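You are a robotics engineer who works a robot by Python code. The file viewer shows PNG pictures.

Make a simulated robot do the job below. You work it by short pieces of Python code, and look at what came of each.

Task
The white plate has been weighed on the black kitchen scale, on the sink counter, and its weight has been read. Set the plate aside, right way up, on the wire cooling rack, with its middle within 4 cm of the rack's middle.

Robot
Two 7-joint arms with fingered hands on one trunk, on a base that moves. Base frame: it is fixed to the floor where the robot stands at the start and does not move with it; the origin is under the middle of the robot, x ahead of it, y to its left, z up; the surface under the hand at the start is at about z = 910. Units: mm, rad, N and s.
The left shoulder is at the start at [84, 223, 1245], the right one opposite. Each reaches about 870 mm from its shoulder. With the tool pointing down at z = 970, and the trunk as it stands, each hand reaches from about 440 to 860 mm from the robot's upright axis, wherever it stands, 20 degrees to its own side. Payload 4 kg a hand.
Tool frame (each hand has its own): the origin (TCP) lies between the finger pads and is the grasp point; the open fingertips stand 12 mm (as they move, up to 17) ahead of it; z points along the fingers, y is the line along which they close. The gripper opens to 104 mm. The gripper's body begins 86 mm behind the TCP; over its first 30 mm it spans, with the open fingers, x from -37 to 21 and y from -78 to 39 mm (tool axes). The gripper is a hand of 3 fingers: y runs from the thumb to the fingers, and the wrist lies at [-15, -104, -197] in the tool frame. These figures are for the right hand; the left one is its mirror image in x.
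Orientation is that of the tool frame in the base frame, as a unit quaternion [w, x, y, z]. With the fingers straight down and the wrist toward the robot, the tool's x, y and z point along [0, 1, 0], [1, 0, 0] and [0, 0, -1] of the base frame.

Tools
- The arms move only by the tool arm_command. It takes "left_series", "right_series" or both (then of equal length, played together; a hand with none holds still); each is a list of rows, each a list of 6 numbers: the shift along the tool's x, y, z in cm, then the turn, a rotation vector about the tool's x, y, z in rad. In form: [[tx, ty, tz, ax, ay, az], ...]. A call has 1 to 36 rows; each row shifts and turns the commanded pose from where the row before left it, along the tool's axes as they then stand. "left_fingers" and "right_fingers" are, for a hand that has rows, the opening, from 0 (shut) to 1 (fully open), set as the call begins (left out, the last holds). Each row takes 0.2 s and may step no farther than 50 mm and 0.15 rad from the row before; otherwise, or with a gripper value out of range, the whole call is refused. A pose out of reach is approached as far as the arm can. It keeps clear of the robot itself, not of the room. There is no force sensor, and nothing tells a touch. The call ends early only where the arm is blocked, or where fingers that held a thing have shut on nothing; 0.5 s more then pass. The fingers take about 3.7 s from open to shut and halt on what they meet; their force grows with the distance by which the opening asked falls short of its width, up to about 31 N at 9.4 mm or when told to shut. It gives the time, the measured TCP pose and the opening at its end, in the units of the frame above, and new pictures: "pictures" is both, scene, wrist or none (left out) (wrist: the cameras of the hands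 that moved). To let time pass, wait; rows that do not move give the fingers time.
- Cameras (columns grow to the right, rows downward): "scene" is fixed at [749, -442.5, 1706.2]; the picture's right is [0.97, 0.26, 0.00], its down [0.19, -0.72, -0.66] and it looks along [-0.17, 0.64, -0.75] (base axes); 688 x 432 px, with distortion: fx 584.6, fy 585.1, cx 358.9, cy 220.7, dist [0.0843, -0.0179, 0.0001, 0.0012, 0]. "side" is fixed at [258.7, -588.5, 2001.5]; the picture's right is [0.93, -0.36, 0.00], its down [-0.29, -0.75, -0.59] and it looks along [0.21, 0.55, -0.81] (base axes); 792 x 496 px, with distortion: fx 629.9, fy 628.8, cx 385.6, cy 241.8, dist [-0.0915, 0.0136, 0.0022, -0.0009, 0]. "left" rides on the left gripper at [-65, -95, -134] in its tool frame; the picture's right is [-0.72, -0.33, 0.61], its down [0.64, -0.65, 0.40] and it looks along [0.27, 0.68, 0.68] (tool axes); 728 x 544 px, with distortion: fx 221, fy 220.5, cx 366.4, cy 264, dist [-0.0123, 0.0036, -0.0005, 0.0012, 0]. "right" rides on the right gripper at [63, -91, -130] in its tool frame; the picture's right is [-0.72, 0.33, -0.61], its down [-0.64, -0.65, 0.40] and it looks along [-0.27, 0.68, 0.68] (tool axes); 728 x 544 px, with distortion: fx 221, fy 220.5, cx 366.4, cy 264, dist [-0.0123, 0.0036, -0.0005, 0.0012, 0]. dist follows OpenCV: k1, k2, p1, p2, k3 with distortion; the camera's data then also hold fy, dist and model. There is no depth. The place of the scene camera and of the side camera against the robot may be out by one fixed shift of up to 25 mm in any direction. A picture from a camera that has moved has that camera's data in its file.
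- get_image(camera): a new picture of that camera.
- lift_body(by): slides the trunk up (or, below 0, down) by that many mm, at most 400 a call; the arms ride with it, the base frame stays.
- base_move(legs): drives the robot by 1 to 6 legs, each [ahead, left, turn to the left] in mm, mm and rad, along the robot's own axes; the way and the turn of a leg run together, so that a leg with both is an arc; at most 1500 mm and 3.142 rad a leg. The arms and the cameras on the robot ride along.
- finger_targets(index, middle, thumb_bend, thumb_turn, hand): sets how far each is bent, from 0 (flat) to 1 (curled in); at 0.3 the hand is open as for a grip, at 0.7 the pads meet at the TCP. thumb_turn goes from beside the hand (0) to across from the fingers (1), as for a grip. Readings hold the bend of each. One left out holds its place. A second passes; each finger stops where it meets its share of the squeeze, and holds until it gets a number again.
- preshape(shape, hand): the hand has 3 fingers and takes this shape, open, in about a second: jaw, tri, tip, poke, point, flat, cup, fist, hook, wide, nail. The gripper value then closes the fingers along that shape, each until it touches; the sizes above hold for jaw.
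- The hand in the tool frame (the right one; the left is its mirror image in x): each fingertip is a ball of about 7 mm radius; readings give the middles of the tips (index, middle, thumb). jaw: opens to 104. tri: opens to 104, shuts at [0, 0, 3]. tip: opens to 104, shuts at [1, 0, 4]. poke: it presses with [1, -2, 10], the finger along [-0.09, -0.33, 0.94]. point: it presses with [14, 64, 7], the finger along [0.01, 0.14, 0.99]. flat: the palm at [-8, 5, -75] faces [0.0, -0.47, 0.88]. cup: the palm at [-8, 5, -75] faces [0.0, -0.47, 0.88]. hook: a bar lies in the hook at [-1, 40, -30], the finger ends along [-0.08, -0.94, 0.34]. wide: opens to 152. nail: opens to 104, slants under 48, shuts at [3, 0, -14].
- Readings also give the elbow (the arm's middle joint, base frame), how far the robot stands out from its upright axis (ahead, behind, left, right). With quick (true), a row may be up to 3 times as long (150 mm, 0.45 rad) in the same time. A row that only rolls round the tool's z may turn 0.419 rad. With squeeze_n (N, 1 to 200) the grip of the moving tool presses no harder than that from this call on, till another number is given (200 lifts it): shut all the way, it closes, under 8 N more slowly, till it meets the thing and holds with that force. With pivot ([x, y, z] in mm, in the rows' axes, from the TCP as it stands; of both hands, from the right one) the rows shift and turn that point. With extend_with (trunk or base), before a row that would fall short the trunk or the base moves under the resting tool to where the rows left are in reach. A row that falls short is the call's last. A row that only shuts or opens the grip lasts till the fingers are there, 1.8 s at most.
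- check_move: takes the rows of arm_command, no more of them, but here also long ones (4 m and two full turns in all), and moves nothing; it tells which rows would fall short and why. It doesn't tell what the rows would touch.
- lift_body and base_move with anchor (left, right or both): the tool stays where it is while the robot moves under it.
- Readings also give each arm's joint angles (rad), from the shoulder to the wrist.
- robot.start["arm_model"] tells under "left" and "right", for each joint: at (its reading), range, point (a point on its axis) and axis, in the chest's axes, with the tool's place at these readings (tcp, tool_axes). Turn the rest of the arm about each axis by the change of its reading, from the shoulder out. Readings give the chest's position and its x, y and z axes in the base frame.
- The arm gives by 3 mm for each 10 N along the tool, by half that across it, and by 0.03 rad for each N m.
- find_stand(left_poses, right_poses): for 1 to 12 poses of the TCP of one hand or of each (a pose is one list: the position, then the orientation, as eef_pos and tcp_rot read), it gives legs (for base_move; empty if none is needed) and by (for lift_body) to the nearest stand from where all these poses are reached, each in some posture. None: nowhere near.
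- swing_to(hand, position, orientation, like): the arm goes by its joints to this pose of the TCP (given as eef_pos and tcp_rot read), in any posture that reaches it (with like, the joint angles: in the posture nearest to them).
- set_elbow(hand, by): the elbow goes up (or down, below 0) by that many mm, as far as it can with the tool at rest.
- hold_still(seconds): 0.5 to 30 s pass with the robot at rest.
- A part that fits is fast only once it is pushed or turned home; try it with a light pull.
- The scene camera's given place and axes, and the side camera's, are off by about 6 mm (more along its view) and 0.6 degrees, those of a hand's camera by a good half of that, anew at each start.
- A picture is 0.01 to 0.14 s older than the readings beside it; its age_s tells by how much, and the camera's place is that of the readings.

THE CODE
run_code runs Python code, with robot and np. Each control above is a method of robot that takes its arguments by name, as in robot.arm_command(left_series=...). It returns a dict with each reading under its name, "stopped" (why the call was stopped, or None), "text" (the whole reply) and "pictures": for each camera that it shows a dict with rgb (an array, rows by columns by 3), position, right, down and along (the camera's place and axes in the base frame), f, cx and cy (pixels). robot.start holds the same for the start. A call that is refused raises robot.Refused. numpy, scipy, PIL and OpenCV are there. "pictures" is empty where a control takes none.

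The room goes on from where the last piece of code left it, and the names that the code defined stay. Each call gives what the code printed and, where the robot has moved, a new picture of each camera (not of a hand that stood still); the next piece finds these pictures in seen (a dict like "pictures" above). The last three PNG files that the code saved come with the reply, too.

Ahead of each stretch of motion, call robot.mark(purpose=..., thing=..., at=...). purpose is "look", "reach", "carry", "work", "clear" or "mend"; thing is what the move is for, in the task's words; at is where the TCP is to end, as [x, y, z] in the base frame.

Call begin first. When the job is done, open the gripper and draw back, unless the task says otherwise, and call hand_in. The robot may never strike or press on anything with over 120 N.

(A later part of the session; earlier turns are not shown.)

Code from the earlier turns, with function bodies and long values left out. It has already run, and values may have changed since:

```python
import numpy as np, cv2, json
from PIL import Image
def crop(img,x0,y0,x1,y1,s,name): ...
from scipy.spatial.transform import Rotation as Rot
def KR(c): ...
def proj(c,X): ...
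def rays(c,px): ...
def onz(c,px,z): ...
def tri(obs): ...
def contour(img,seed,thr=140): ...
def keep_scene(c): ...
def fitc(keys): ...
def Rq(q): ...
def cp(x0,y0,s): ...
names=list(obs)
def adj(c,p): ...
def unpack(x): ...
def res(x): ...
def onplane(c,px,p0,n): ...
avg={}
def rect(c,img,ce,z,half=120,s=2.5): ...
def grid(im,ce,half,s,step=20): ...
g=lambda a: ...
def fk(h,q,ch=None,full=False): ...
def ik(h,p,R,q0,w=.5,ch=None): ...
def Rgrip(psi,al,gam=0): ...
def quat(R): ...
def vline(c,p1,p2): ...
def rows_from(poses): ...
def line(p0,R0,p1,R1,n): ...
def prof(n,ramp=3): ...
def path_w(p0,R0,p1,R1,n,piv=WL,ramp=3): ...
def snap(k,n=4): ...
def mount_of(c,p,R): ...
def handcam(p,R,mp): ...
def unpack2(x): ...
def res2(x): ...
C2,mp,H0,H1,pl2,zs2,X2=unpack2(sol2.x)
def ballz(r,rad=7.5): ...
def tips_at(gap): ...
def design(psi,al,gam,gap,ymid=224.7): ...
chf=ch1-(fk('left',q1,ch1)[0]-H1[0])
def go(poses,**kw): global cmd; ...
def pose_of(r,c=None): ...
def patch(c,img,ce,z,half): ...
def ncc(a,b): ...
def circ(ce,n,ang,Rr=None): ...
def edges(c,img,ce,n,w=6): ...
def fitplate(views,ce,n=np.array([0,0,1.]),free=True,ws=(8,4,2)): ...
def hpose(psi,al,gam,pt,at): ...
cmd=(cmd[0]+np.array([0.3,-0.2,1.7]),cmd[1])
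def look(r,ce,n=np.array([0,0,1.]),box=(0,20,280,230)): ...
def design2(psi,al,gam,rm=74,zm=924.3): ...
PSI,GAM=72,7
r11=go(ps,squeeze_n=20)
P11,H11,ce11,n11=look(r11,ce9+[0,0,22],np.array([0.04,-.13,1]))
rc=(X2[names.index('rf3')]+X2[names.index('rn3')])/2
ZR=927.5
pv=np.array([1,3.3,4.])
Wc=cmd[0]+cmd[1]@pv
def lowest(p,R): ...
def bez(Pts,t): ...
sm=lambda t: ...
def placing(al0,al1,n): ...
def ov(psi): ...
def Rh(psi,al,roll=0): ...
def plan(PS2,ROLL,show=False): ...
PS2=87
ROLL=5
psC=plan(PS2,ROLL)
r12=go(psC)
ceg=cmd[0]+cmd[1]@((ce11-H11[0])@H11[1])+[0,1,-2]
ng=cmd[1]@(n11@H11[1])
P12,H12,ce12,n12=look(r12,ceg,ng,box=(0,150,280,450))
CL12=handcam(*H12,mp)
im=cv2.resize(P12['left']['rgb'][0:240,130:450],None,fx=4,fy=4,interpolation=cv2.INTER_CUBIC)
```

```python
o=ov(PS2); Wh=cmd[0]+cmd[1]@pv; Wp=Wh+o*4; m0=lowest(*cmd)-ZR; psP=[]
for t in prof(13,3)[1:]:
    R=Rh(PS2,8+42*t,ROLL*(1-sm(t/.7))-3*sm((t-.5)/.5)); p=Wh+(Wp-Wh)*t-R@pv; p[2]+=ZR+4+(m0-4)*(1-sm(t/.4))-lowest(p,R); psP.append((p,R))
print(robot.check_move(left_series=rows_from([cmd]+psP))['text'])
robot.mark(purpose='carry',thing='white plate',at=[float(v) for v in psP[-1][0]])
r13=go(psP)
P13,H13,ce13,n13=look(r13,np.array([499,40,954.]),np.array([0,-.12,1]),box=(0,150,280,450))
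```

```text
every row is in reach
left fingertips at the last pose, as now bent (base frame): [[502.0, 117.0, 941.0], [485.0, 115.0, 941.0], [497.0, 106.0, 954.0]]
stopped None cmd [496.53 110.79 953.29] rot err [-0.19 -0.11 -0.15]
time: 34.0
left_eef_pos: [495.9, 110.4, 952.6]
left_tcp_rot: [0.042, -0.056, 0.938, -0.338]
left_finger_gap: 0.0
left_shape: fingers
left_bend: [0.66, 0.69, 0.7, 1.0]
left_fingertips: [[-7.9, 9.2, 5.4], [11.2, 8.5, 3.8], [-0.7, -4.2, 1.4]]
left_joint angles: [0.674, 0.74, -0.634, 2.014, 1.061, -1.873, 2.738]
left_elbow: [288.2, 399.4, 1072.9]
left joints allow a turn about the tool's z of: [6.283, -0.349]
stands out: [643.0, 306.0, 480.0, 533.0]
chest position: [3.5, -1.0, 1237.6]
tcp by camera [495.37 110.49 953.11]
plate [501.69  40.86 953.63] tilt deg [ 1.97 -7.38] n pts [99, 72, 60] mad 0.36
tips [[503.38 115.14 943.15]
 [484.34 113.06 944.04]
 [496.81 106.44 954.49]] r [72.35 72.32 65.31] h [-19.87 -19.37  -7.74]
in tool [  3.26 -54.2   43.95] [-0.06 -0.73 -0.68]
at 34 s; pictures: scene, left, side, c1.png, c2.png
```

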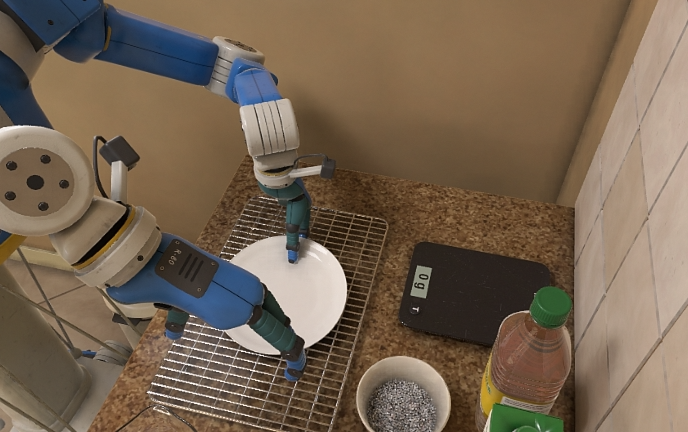

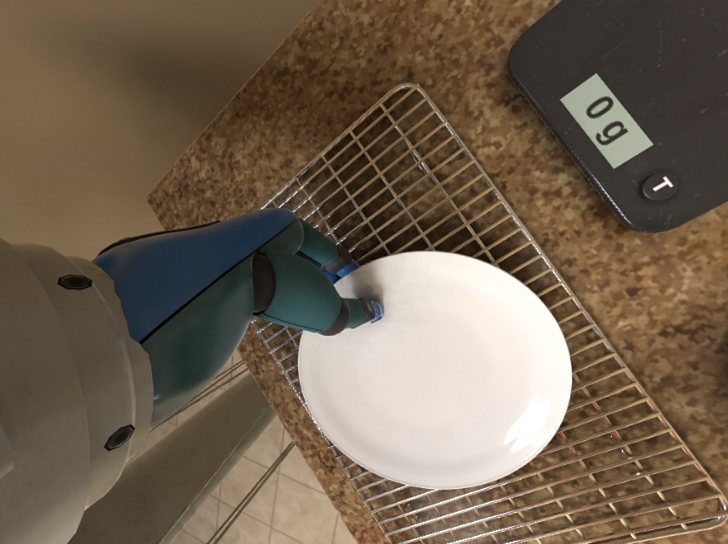

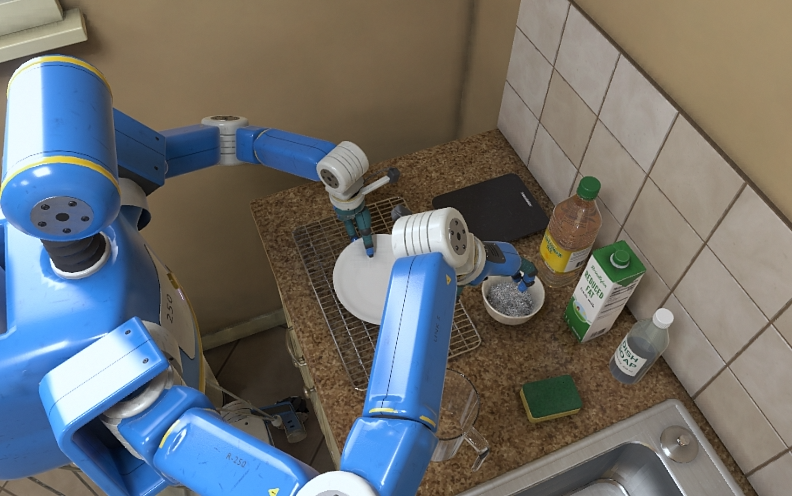

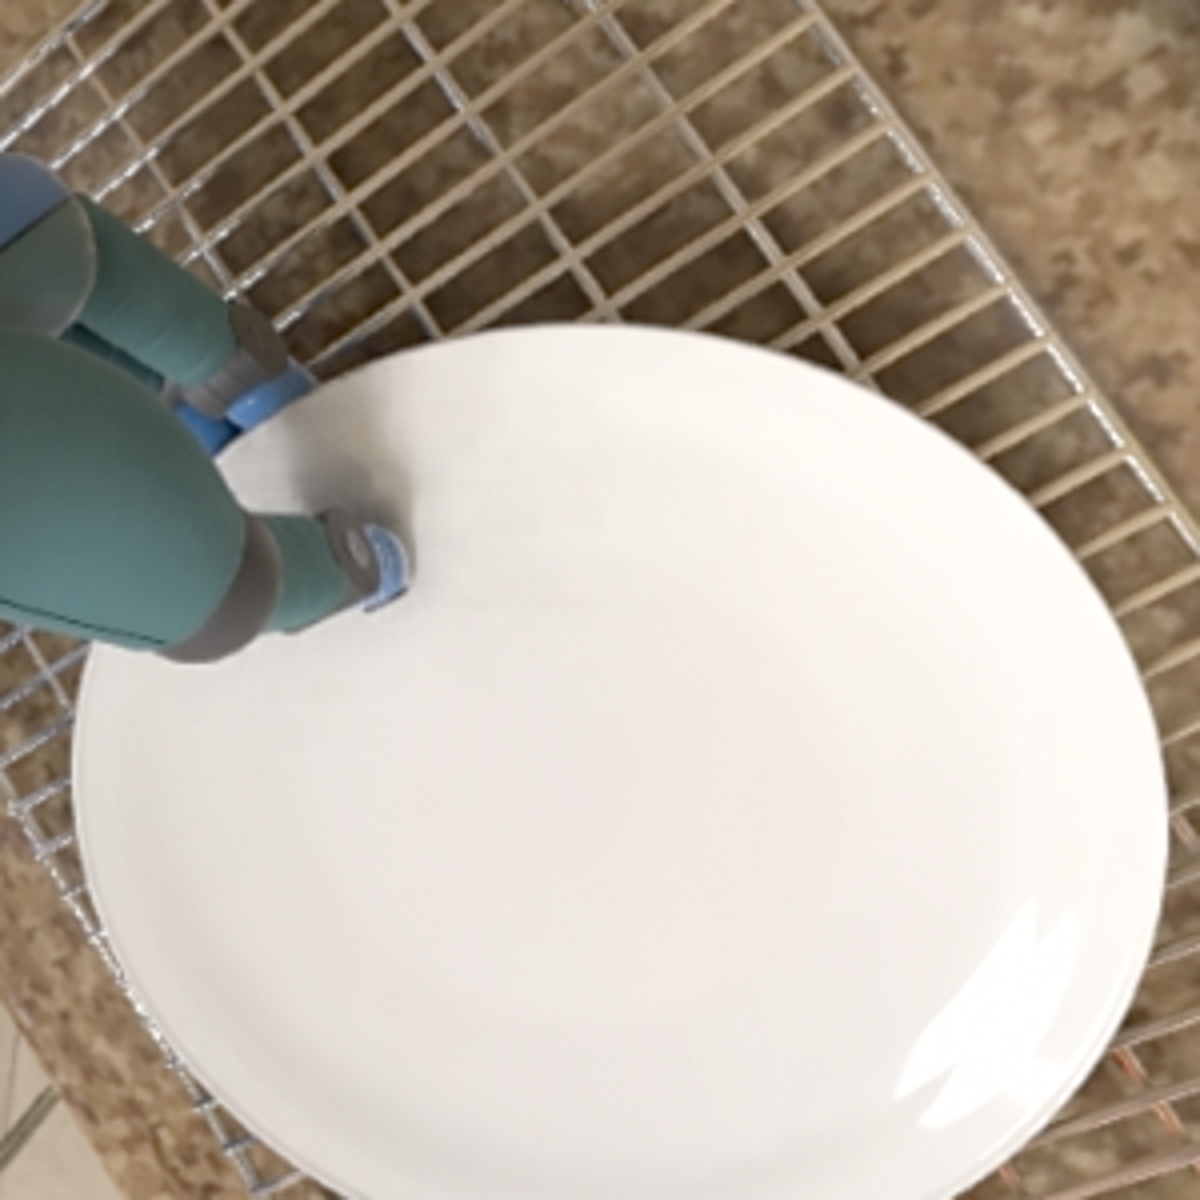

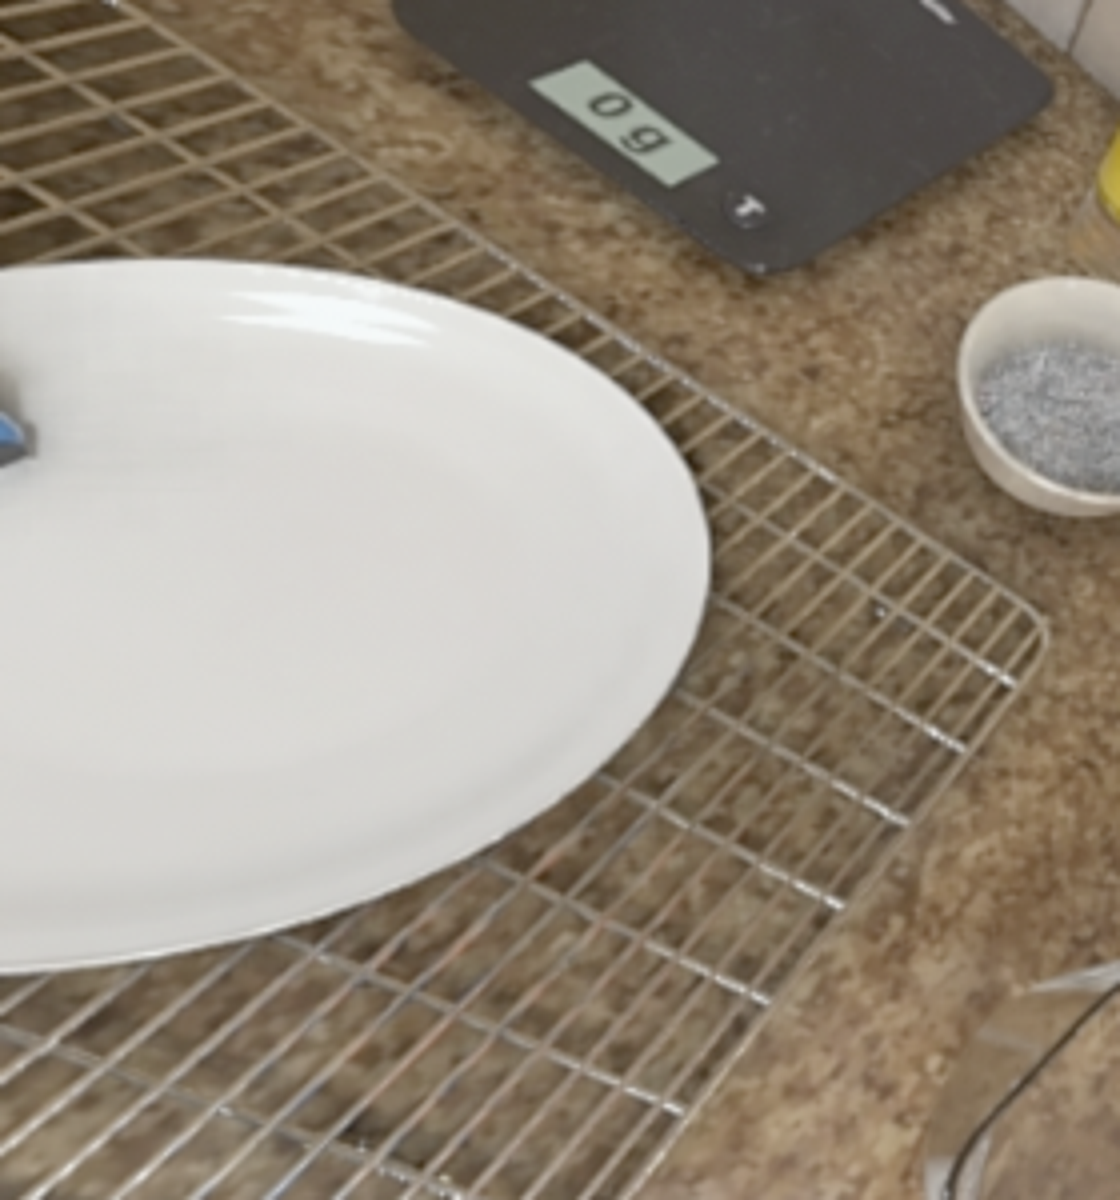

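```python
p0,R0=cmd
ps=[(p0+o*42*t+np.array([0,0,-1.5*min(1,2*t)]),R0) for t in prof(11,3)]
print(robot.check_move(left_series=rows_from([cmd]+ps))['text'])
robot.mark(purpose='clear',thing='white plate',at=[float(v) for v in ps[-1][0]])
r14=go(ps[1:],left_fingers=0.128)
P14,H14,ce14,n14=look(r14,np.array([500,48,947.]),np.array([0,0,1.]),box=(0,150,280,450))
```

```text
every row is in reach
left fingertips at the last pose, as now bent (base frame): [[502.0, 158.0, 942.0], [483.0, 155.0, 942.0], [496.0, 149.0, 952.0]]
stopped None cmd [494.33 152.73 951.79] rot err [-0.23 -0.1  -0.15]
time: 37.1
left_eef_pos: [493.5, 153.5, 952.2]
left_tcp_rot: [0.042, -0.056, 0.939, -0.338]
left_finger_gap: 11.7
left_shape: jaw
left_bend: [0.64, 0.64, 0.65, 1.0]
left_fingertips: [[-5.7, 14.0, 3.2], [10.9, 13.8, 3.7], [-0.4, -13.8, 2.8]]
left_joint angles: [0.606, 0.838, -0.567, 2.039, 1.093, -1.845, 2.66]
left_elbow: [264.7, 434.4, 1080.4]
left joints allow a turn about the tool's z of: [6.283, -0.524]
stands out: [643.0, 306.0, 510.0, 533.0]
chest position: [3.3, -1.0, 1237.6]
tcp by camera [494.05 153.51 950.9 ]
plate [501.53  44.01 947.5 ] tilt deg [-0.13 -0.34] n pts [93, 78, 66] mad 0.32
tips [[498.72 162.97 940.38]
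 [482.36 160.28 939.44]
 [495.56 141.23 958.23]] r [118.95 117.8   97.47] h [-7.82 -8.7  10.17]
in tool [  7.1  -81.82  72.95] [-0.04 -0.64 -0.76]
at 37 s; pictures: scene, left, side, c1.png, c2.png
```

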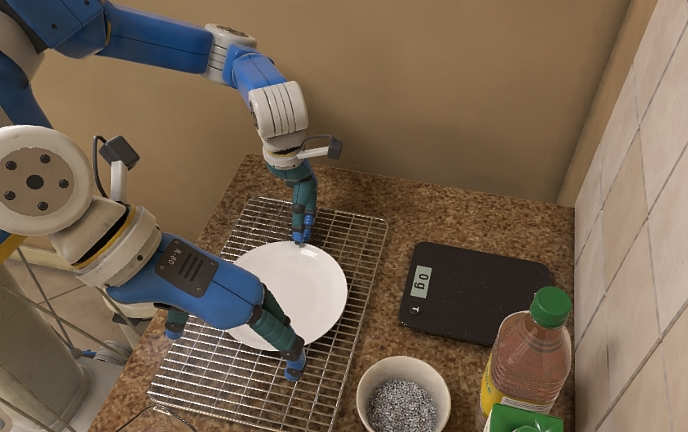

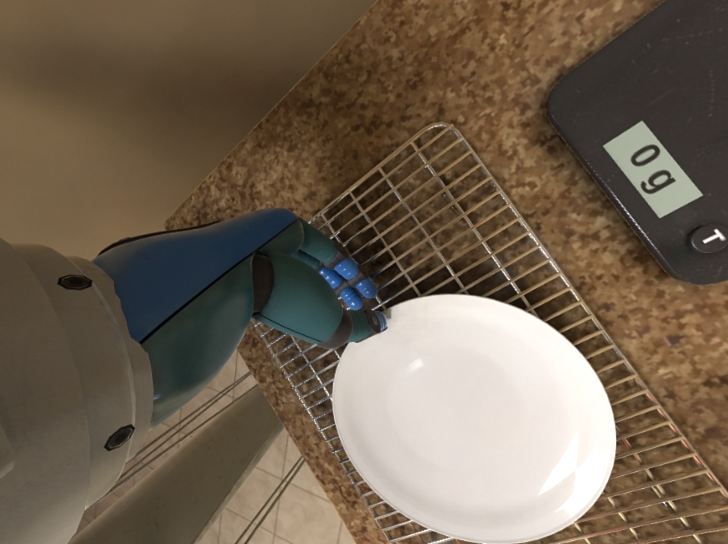

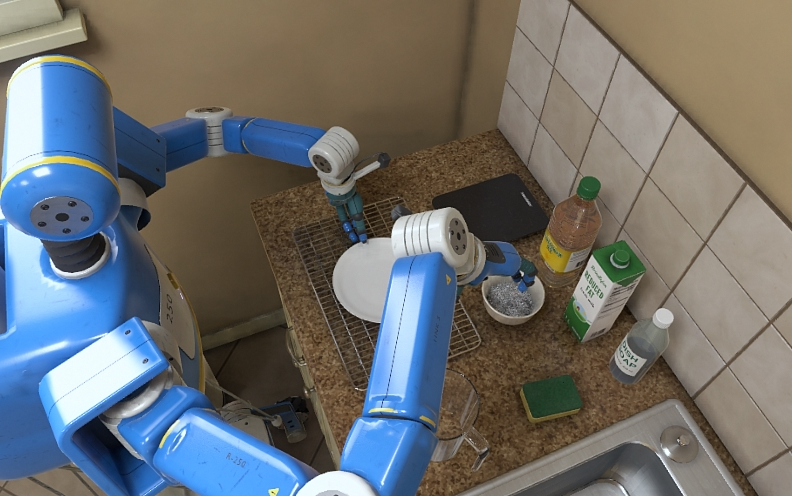

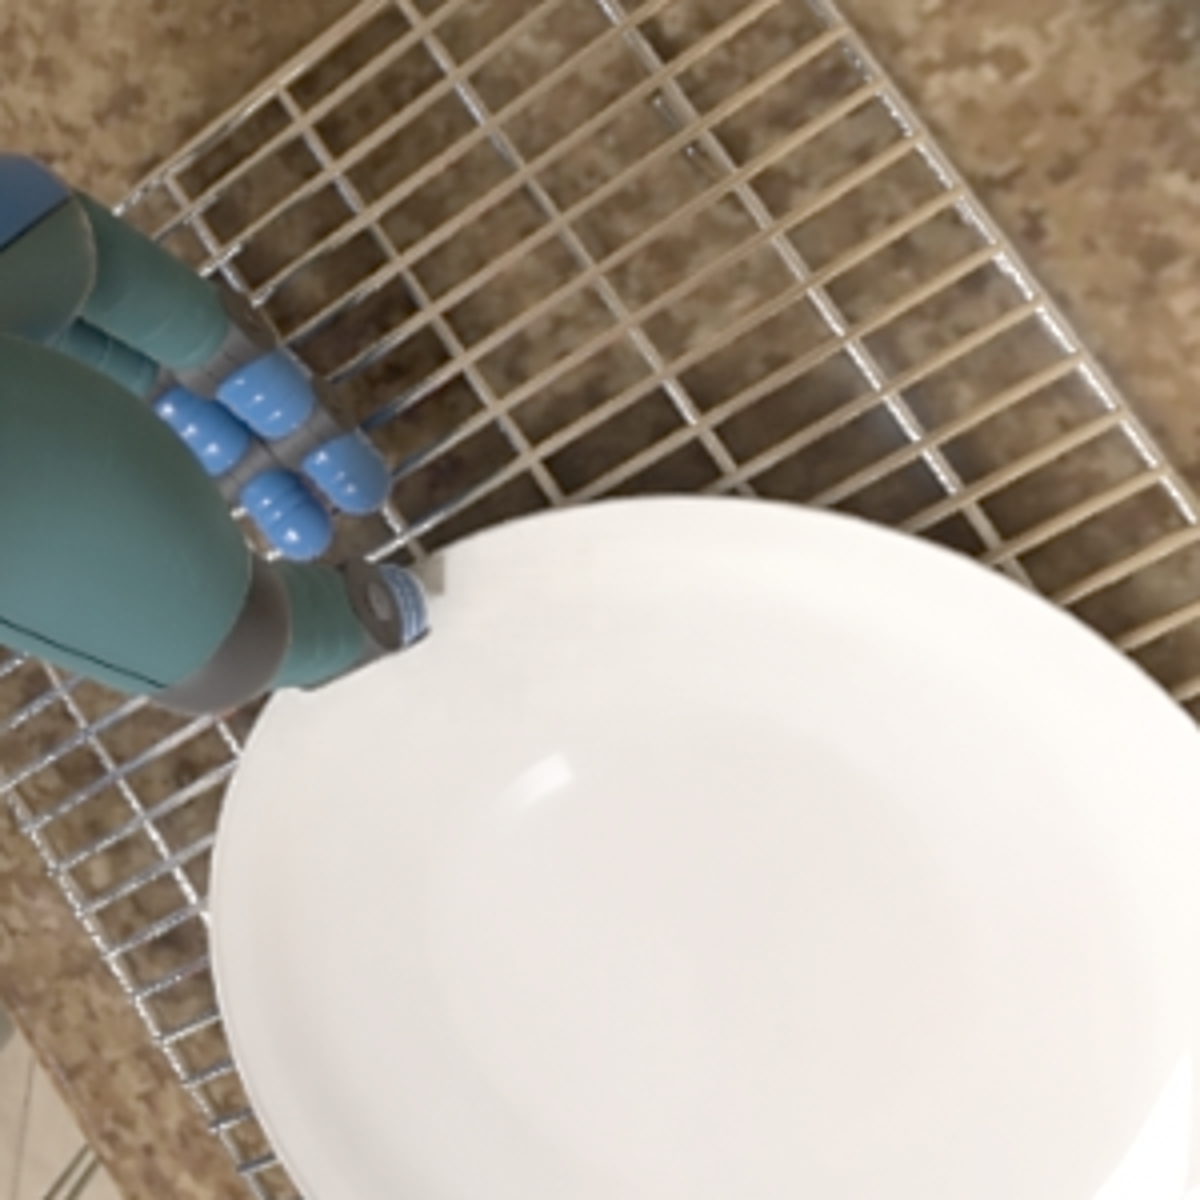

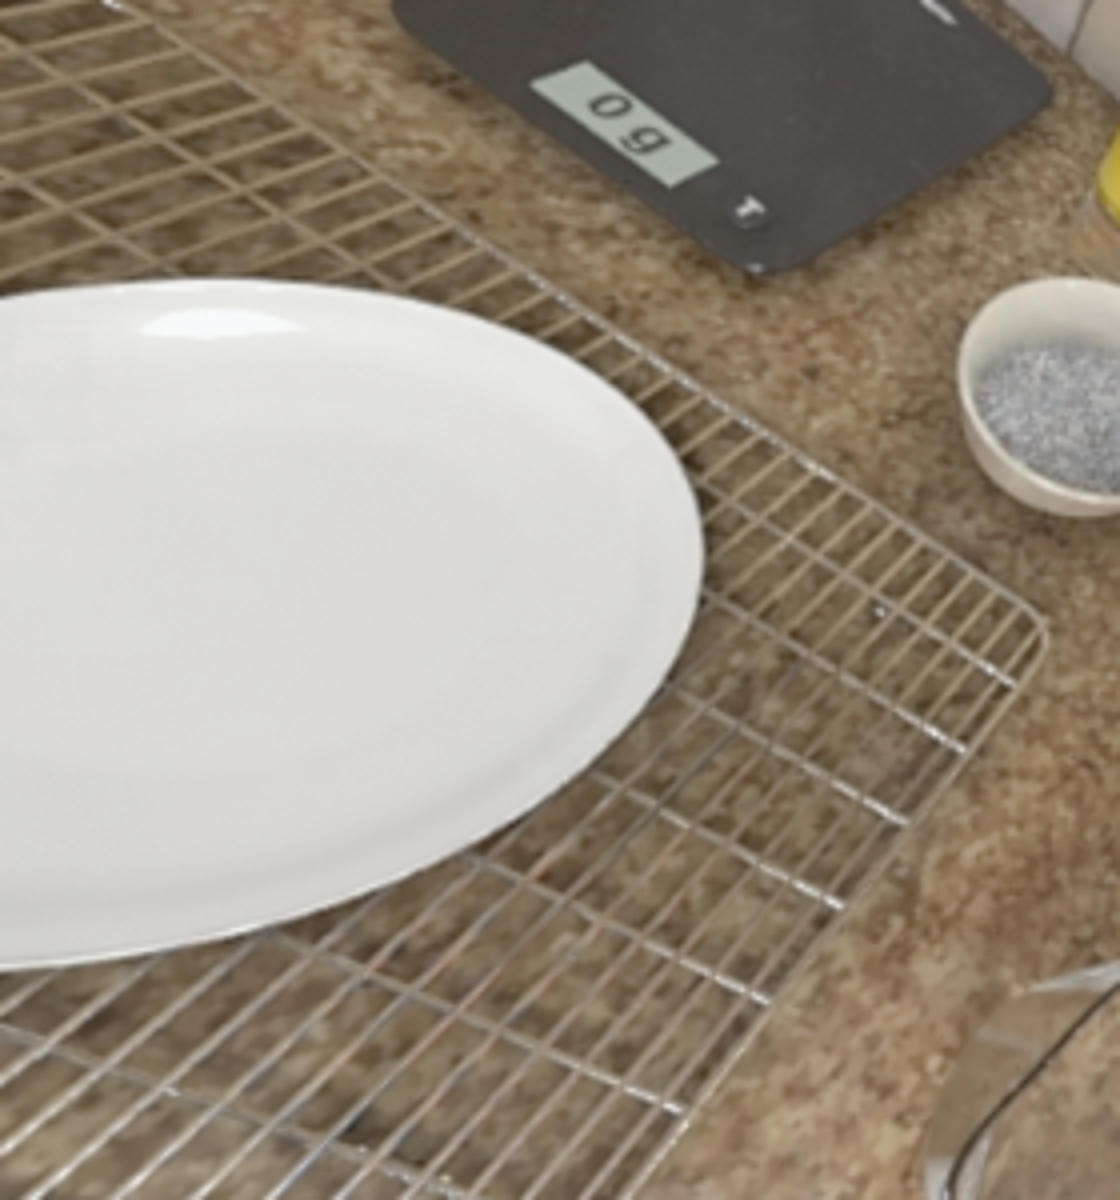

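```python
p0,R0=cmd; pE=np.array([595,180,1095.])
ts=[.06,.14,.24,.35,.46,.57,.67,.76,.84,.90,.95,.98,1]
ps=[(bez([p0,p0+[15,5,70],pE],t),R0) for t in ts]
q=np.array(r14['left_joint angles']); ey=[]
for p,R in ps:
    q,e=ik('left',p,R,q,ch=chf); ey.append(round(fk('left',q,chf,True)[2][3][1]))
ck=robot.check_move(left_series=rows_from([cmd]+ps))['text']; print(ey,ck)
if max(ey)<455 and ck.startswith('every row'):
    robot.mark(purpose='clear',thing='white plate',at=[float(v) for v in pE])
    r15=go(ps,left_fingers=1.0)
    P15,H15,ce15,n15=look(r15,ce14,box=(0,150,280,450))
    print('off the middle',np.linalg.norm(ce15[:2]-rc[:2]))
    Image.fromarray(np.vstack([((P15['side']['rgb'].astype(float)+avg['side'])/2).astype(np.uint8)[:,104:],((P15['scene']['rgb'].astype(float)+avg['scene'])/2).astype(np.uint8)])).save('c3.png')
```

```text
[431, 431, 429, 428, 425, 422, 419, 417, 414, 412, 410, 408, 407] every row is in reach
left fingertips at the last pose, as now bent (base frame): [[600.0, 189.0, 1083.0], [583.0, 187.0, 1082.0], [597.0, 167.0, 1101.0]]
stopped None cmd [ 595.  180. 1095.] rot err [-0.23  0.05 -0.08]
time: 40.2
left_eef_pos: [593.6, 179.4, 1094.4]
left_tcp_rot: [0.041, -0.055, 0.939, -0.338]
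left_finger_gap: 96.7
left_shape: jaw
left_bend: [0.3, 0.3, 0.34, 0.97]
left_fingertips: [[-6.7, 58.7, 3.0], [11.2, 59.1, 4.1], [-0.3, -58.7, 2.0]]
left_joint angles: [1.171, 1.025, -0.826, 1.663, 1.501, -1.77, 2.536]
left_elbow: [331.7, 428.6, 1234.9]
left joints allow a turn about the tool's z of: [1.92, -0.698]
stands out: [668.0, 306.0, 508.0, 533.0]
chest position: [3.6, -0.9, 1238.2]
tcp by camera [ 593.7   179.05 1094.27]
plate [501.2   42.92 949.14] tilt deg [ 0.39 -0.39] n pts [90, 79, 64] mad 0.41
tips [[ 596.2   223.15 1054.8 ]
 [ 578.56  220.42 1052.98]
 [ 598.61  133.06 1130.31]] r [204.04 194.   132.67] h [105.07 103.15 181.21]
in tool [115.2   -4.62 186.86] [-0.05 -0.64 -0.76]
off the middle 4.358421527425209
at 42 s; pictures: scene, left, side, c1.png, c2.png, c3.png
```

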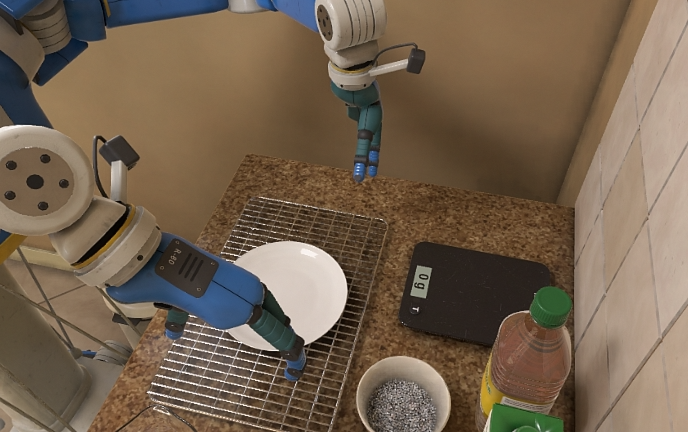

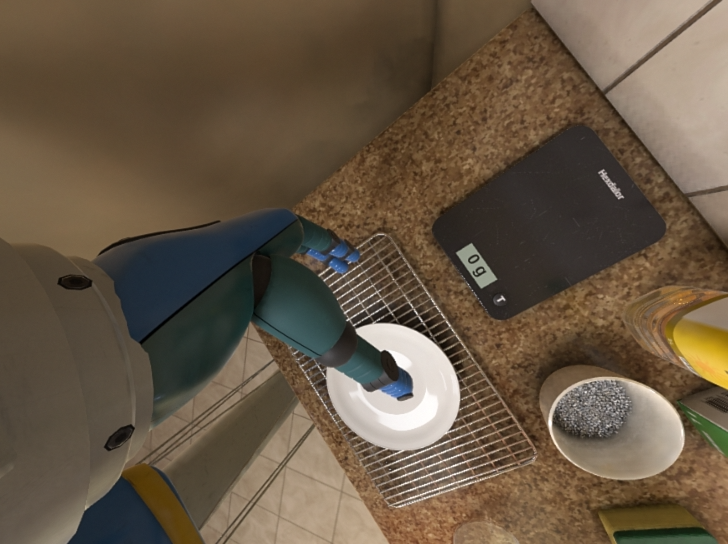

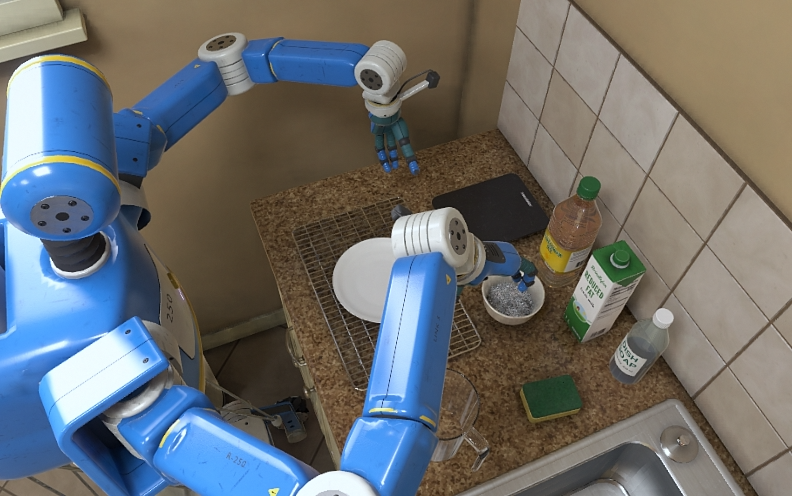

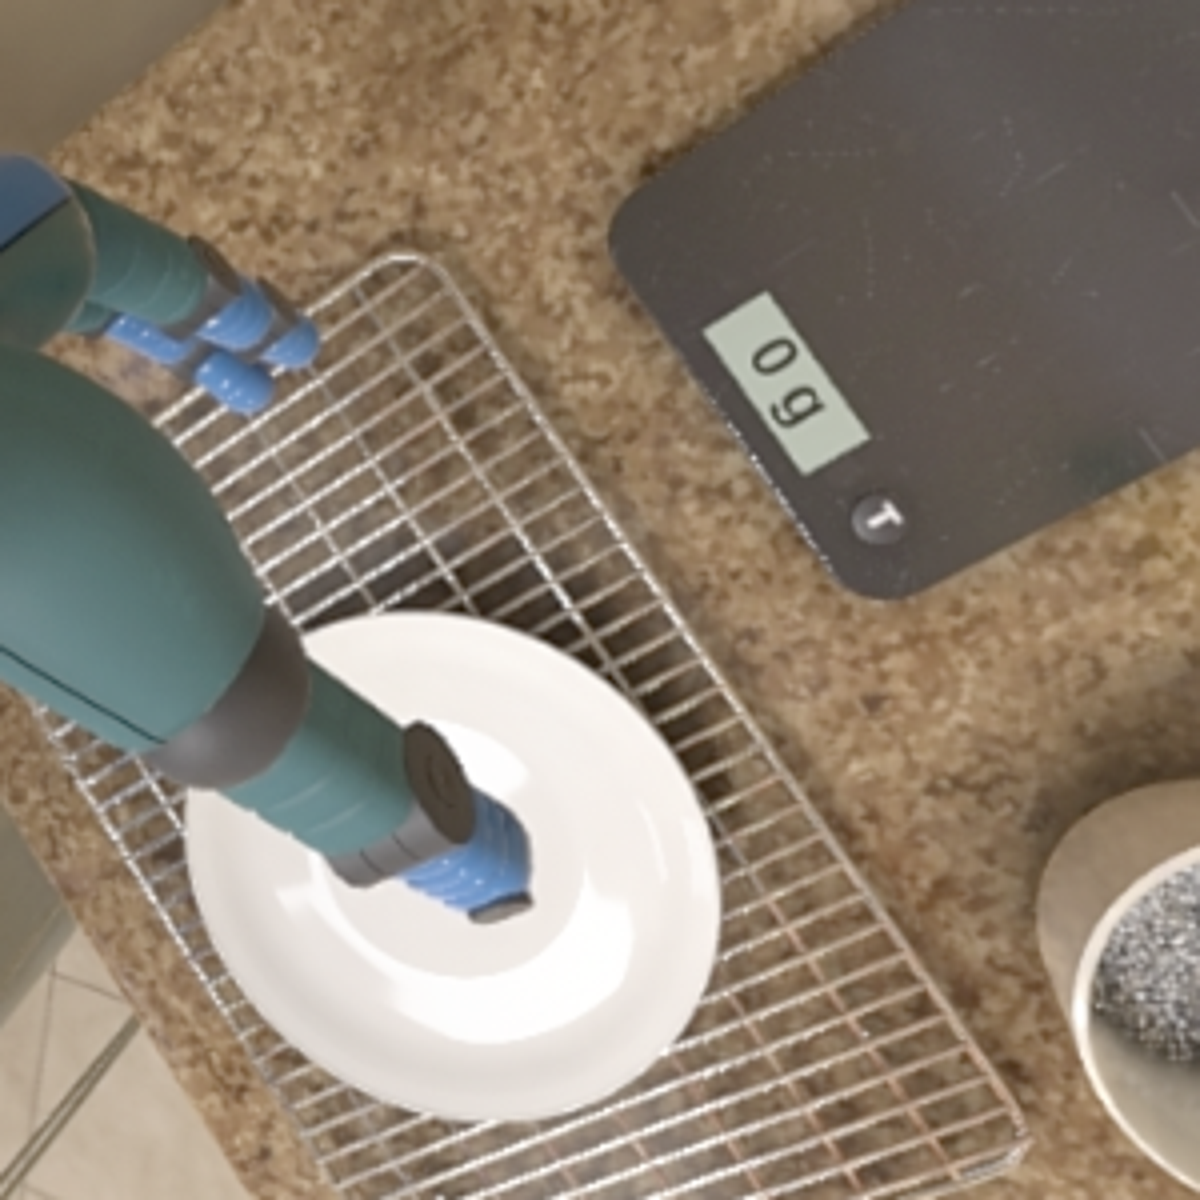

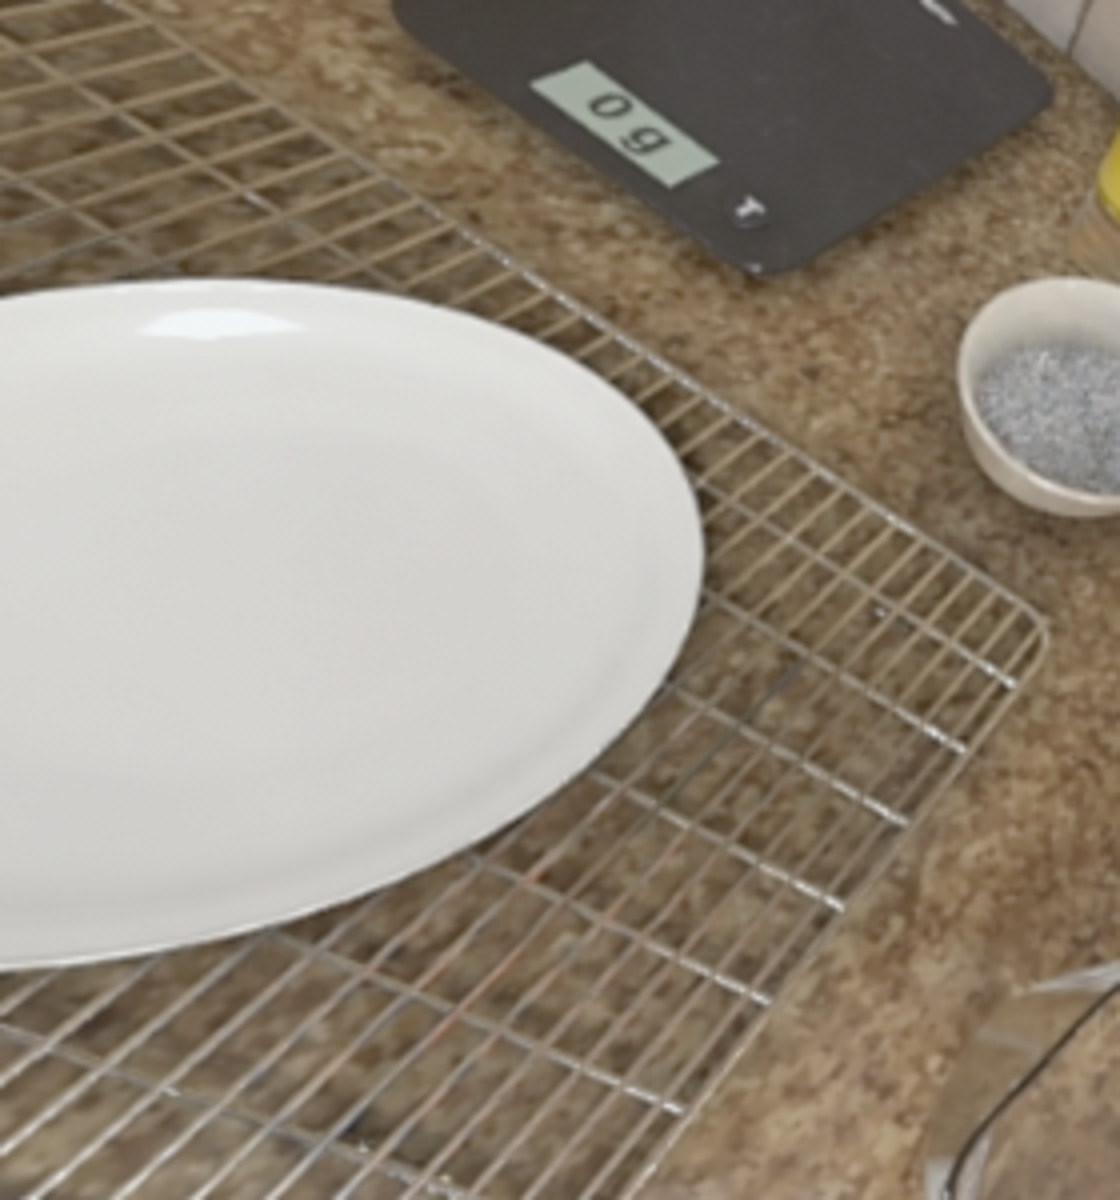

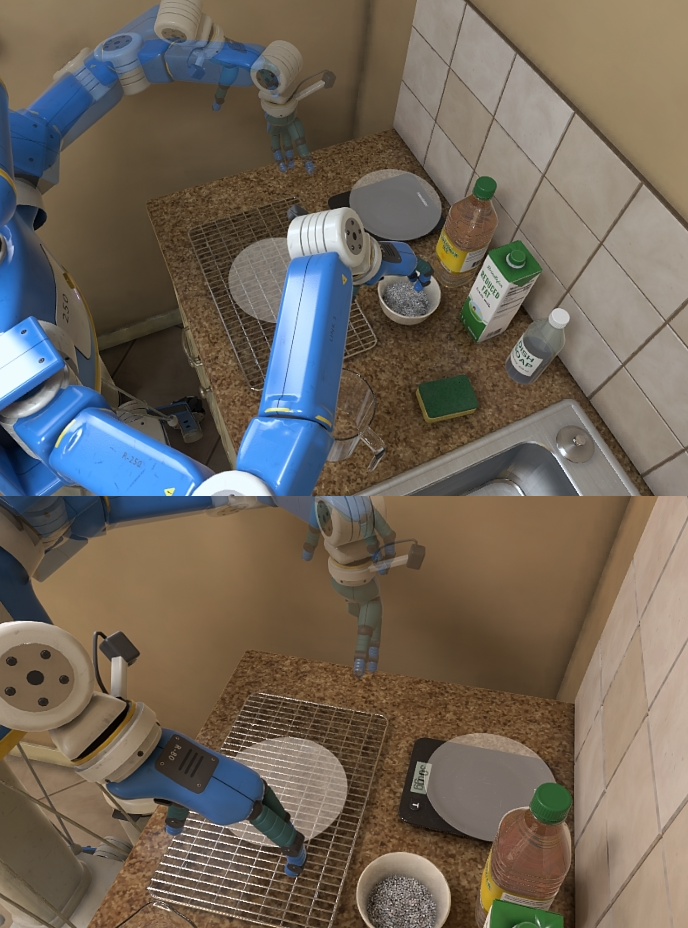

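Request:
hand_in()

```text
Handed in.
```

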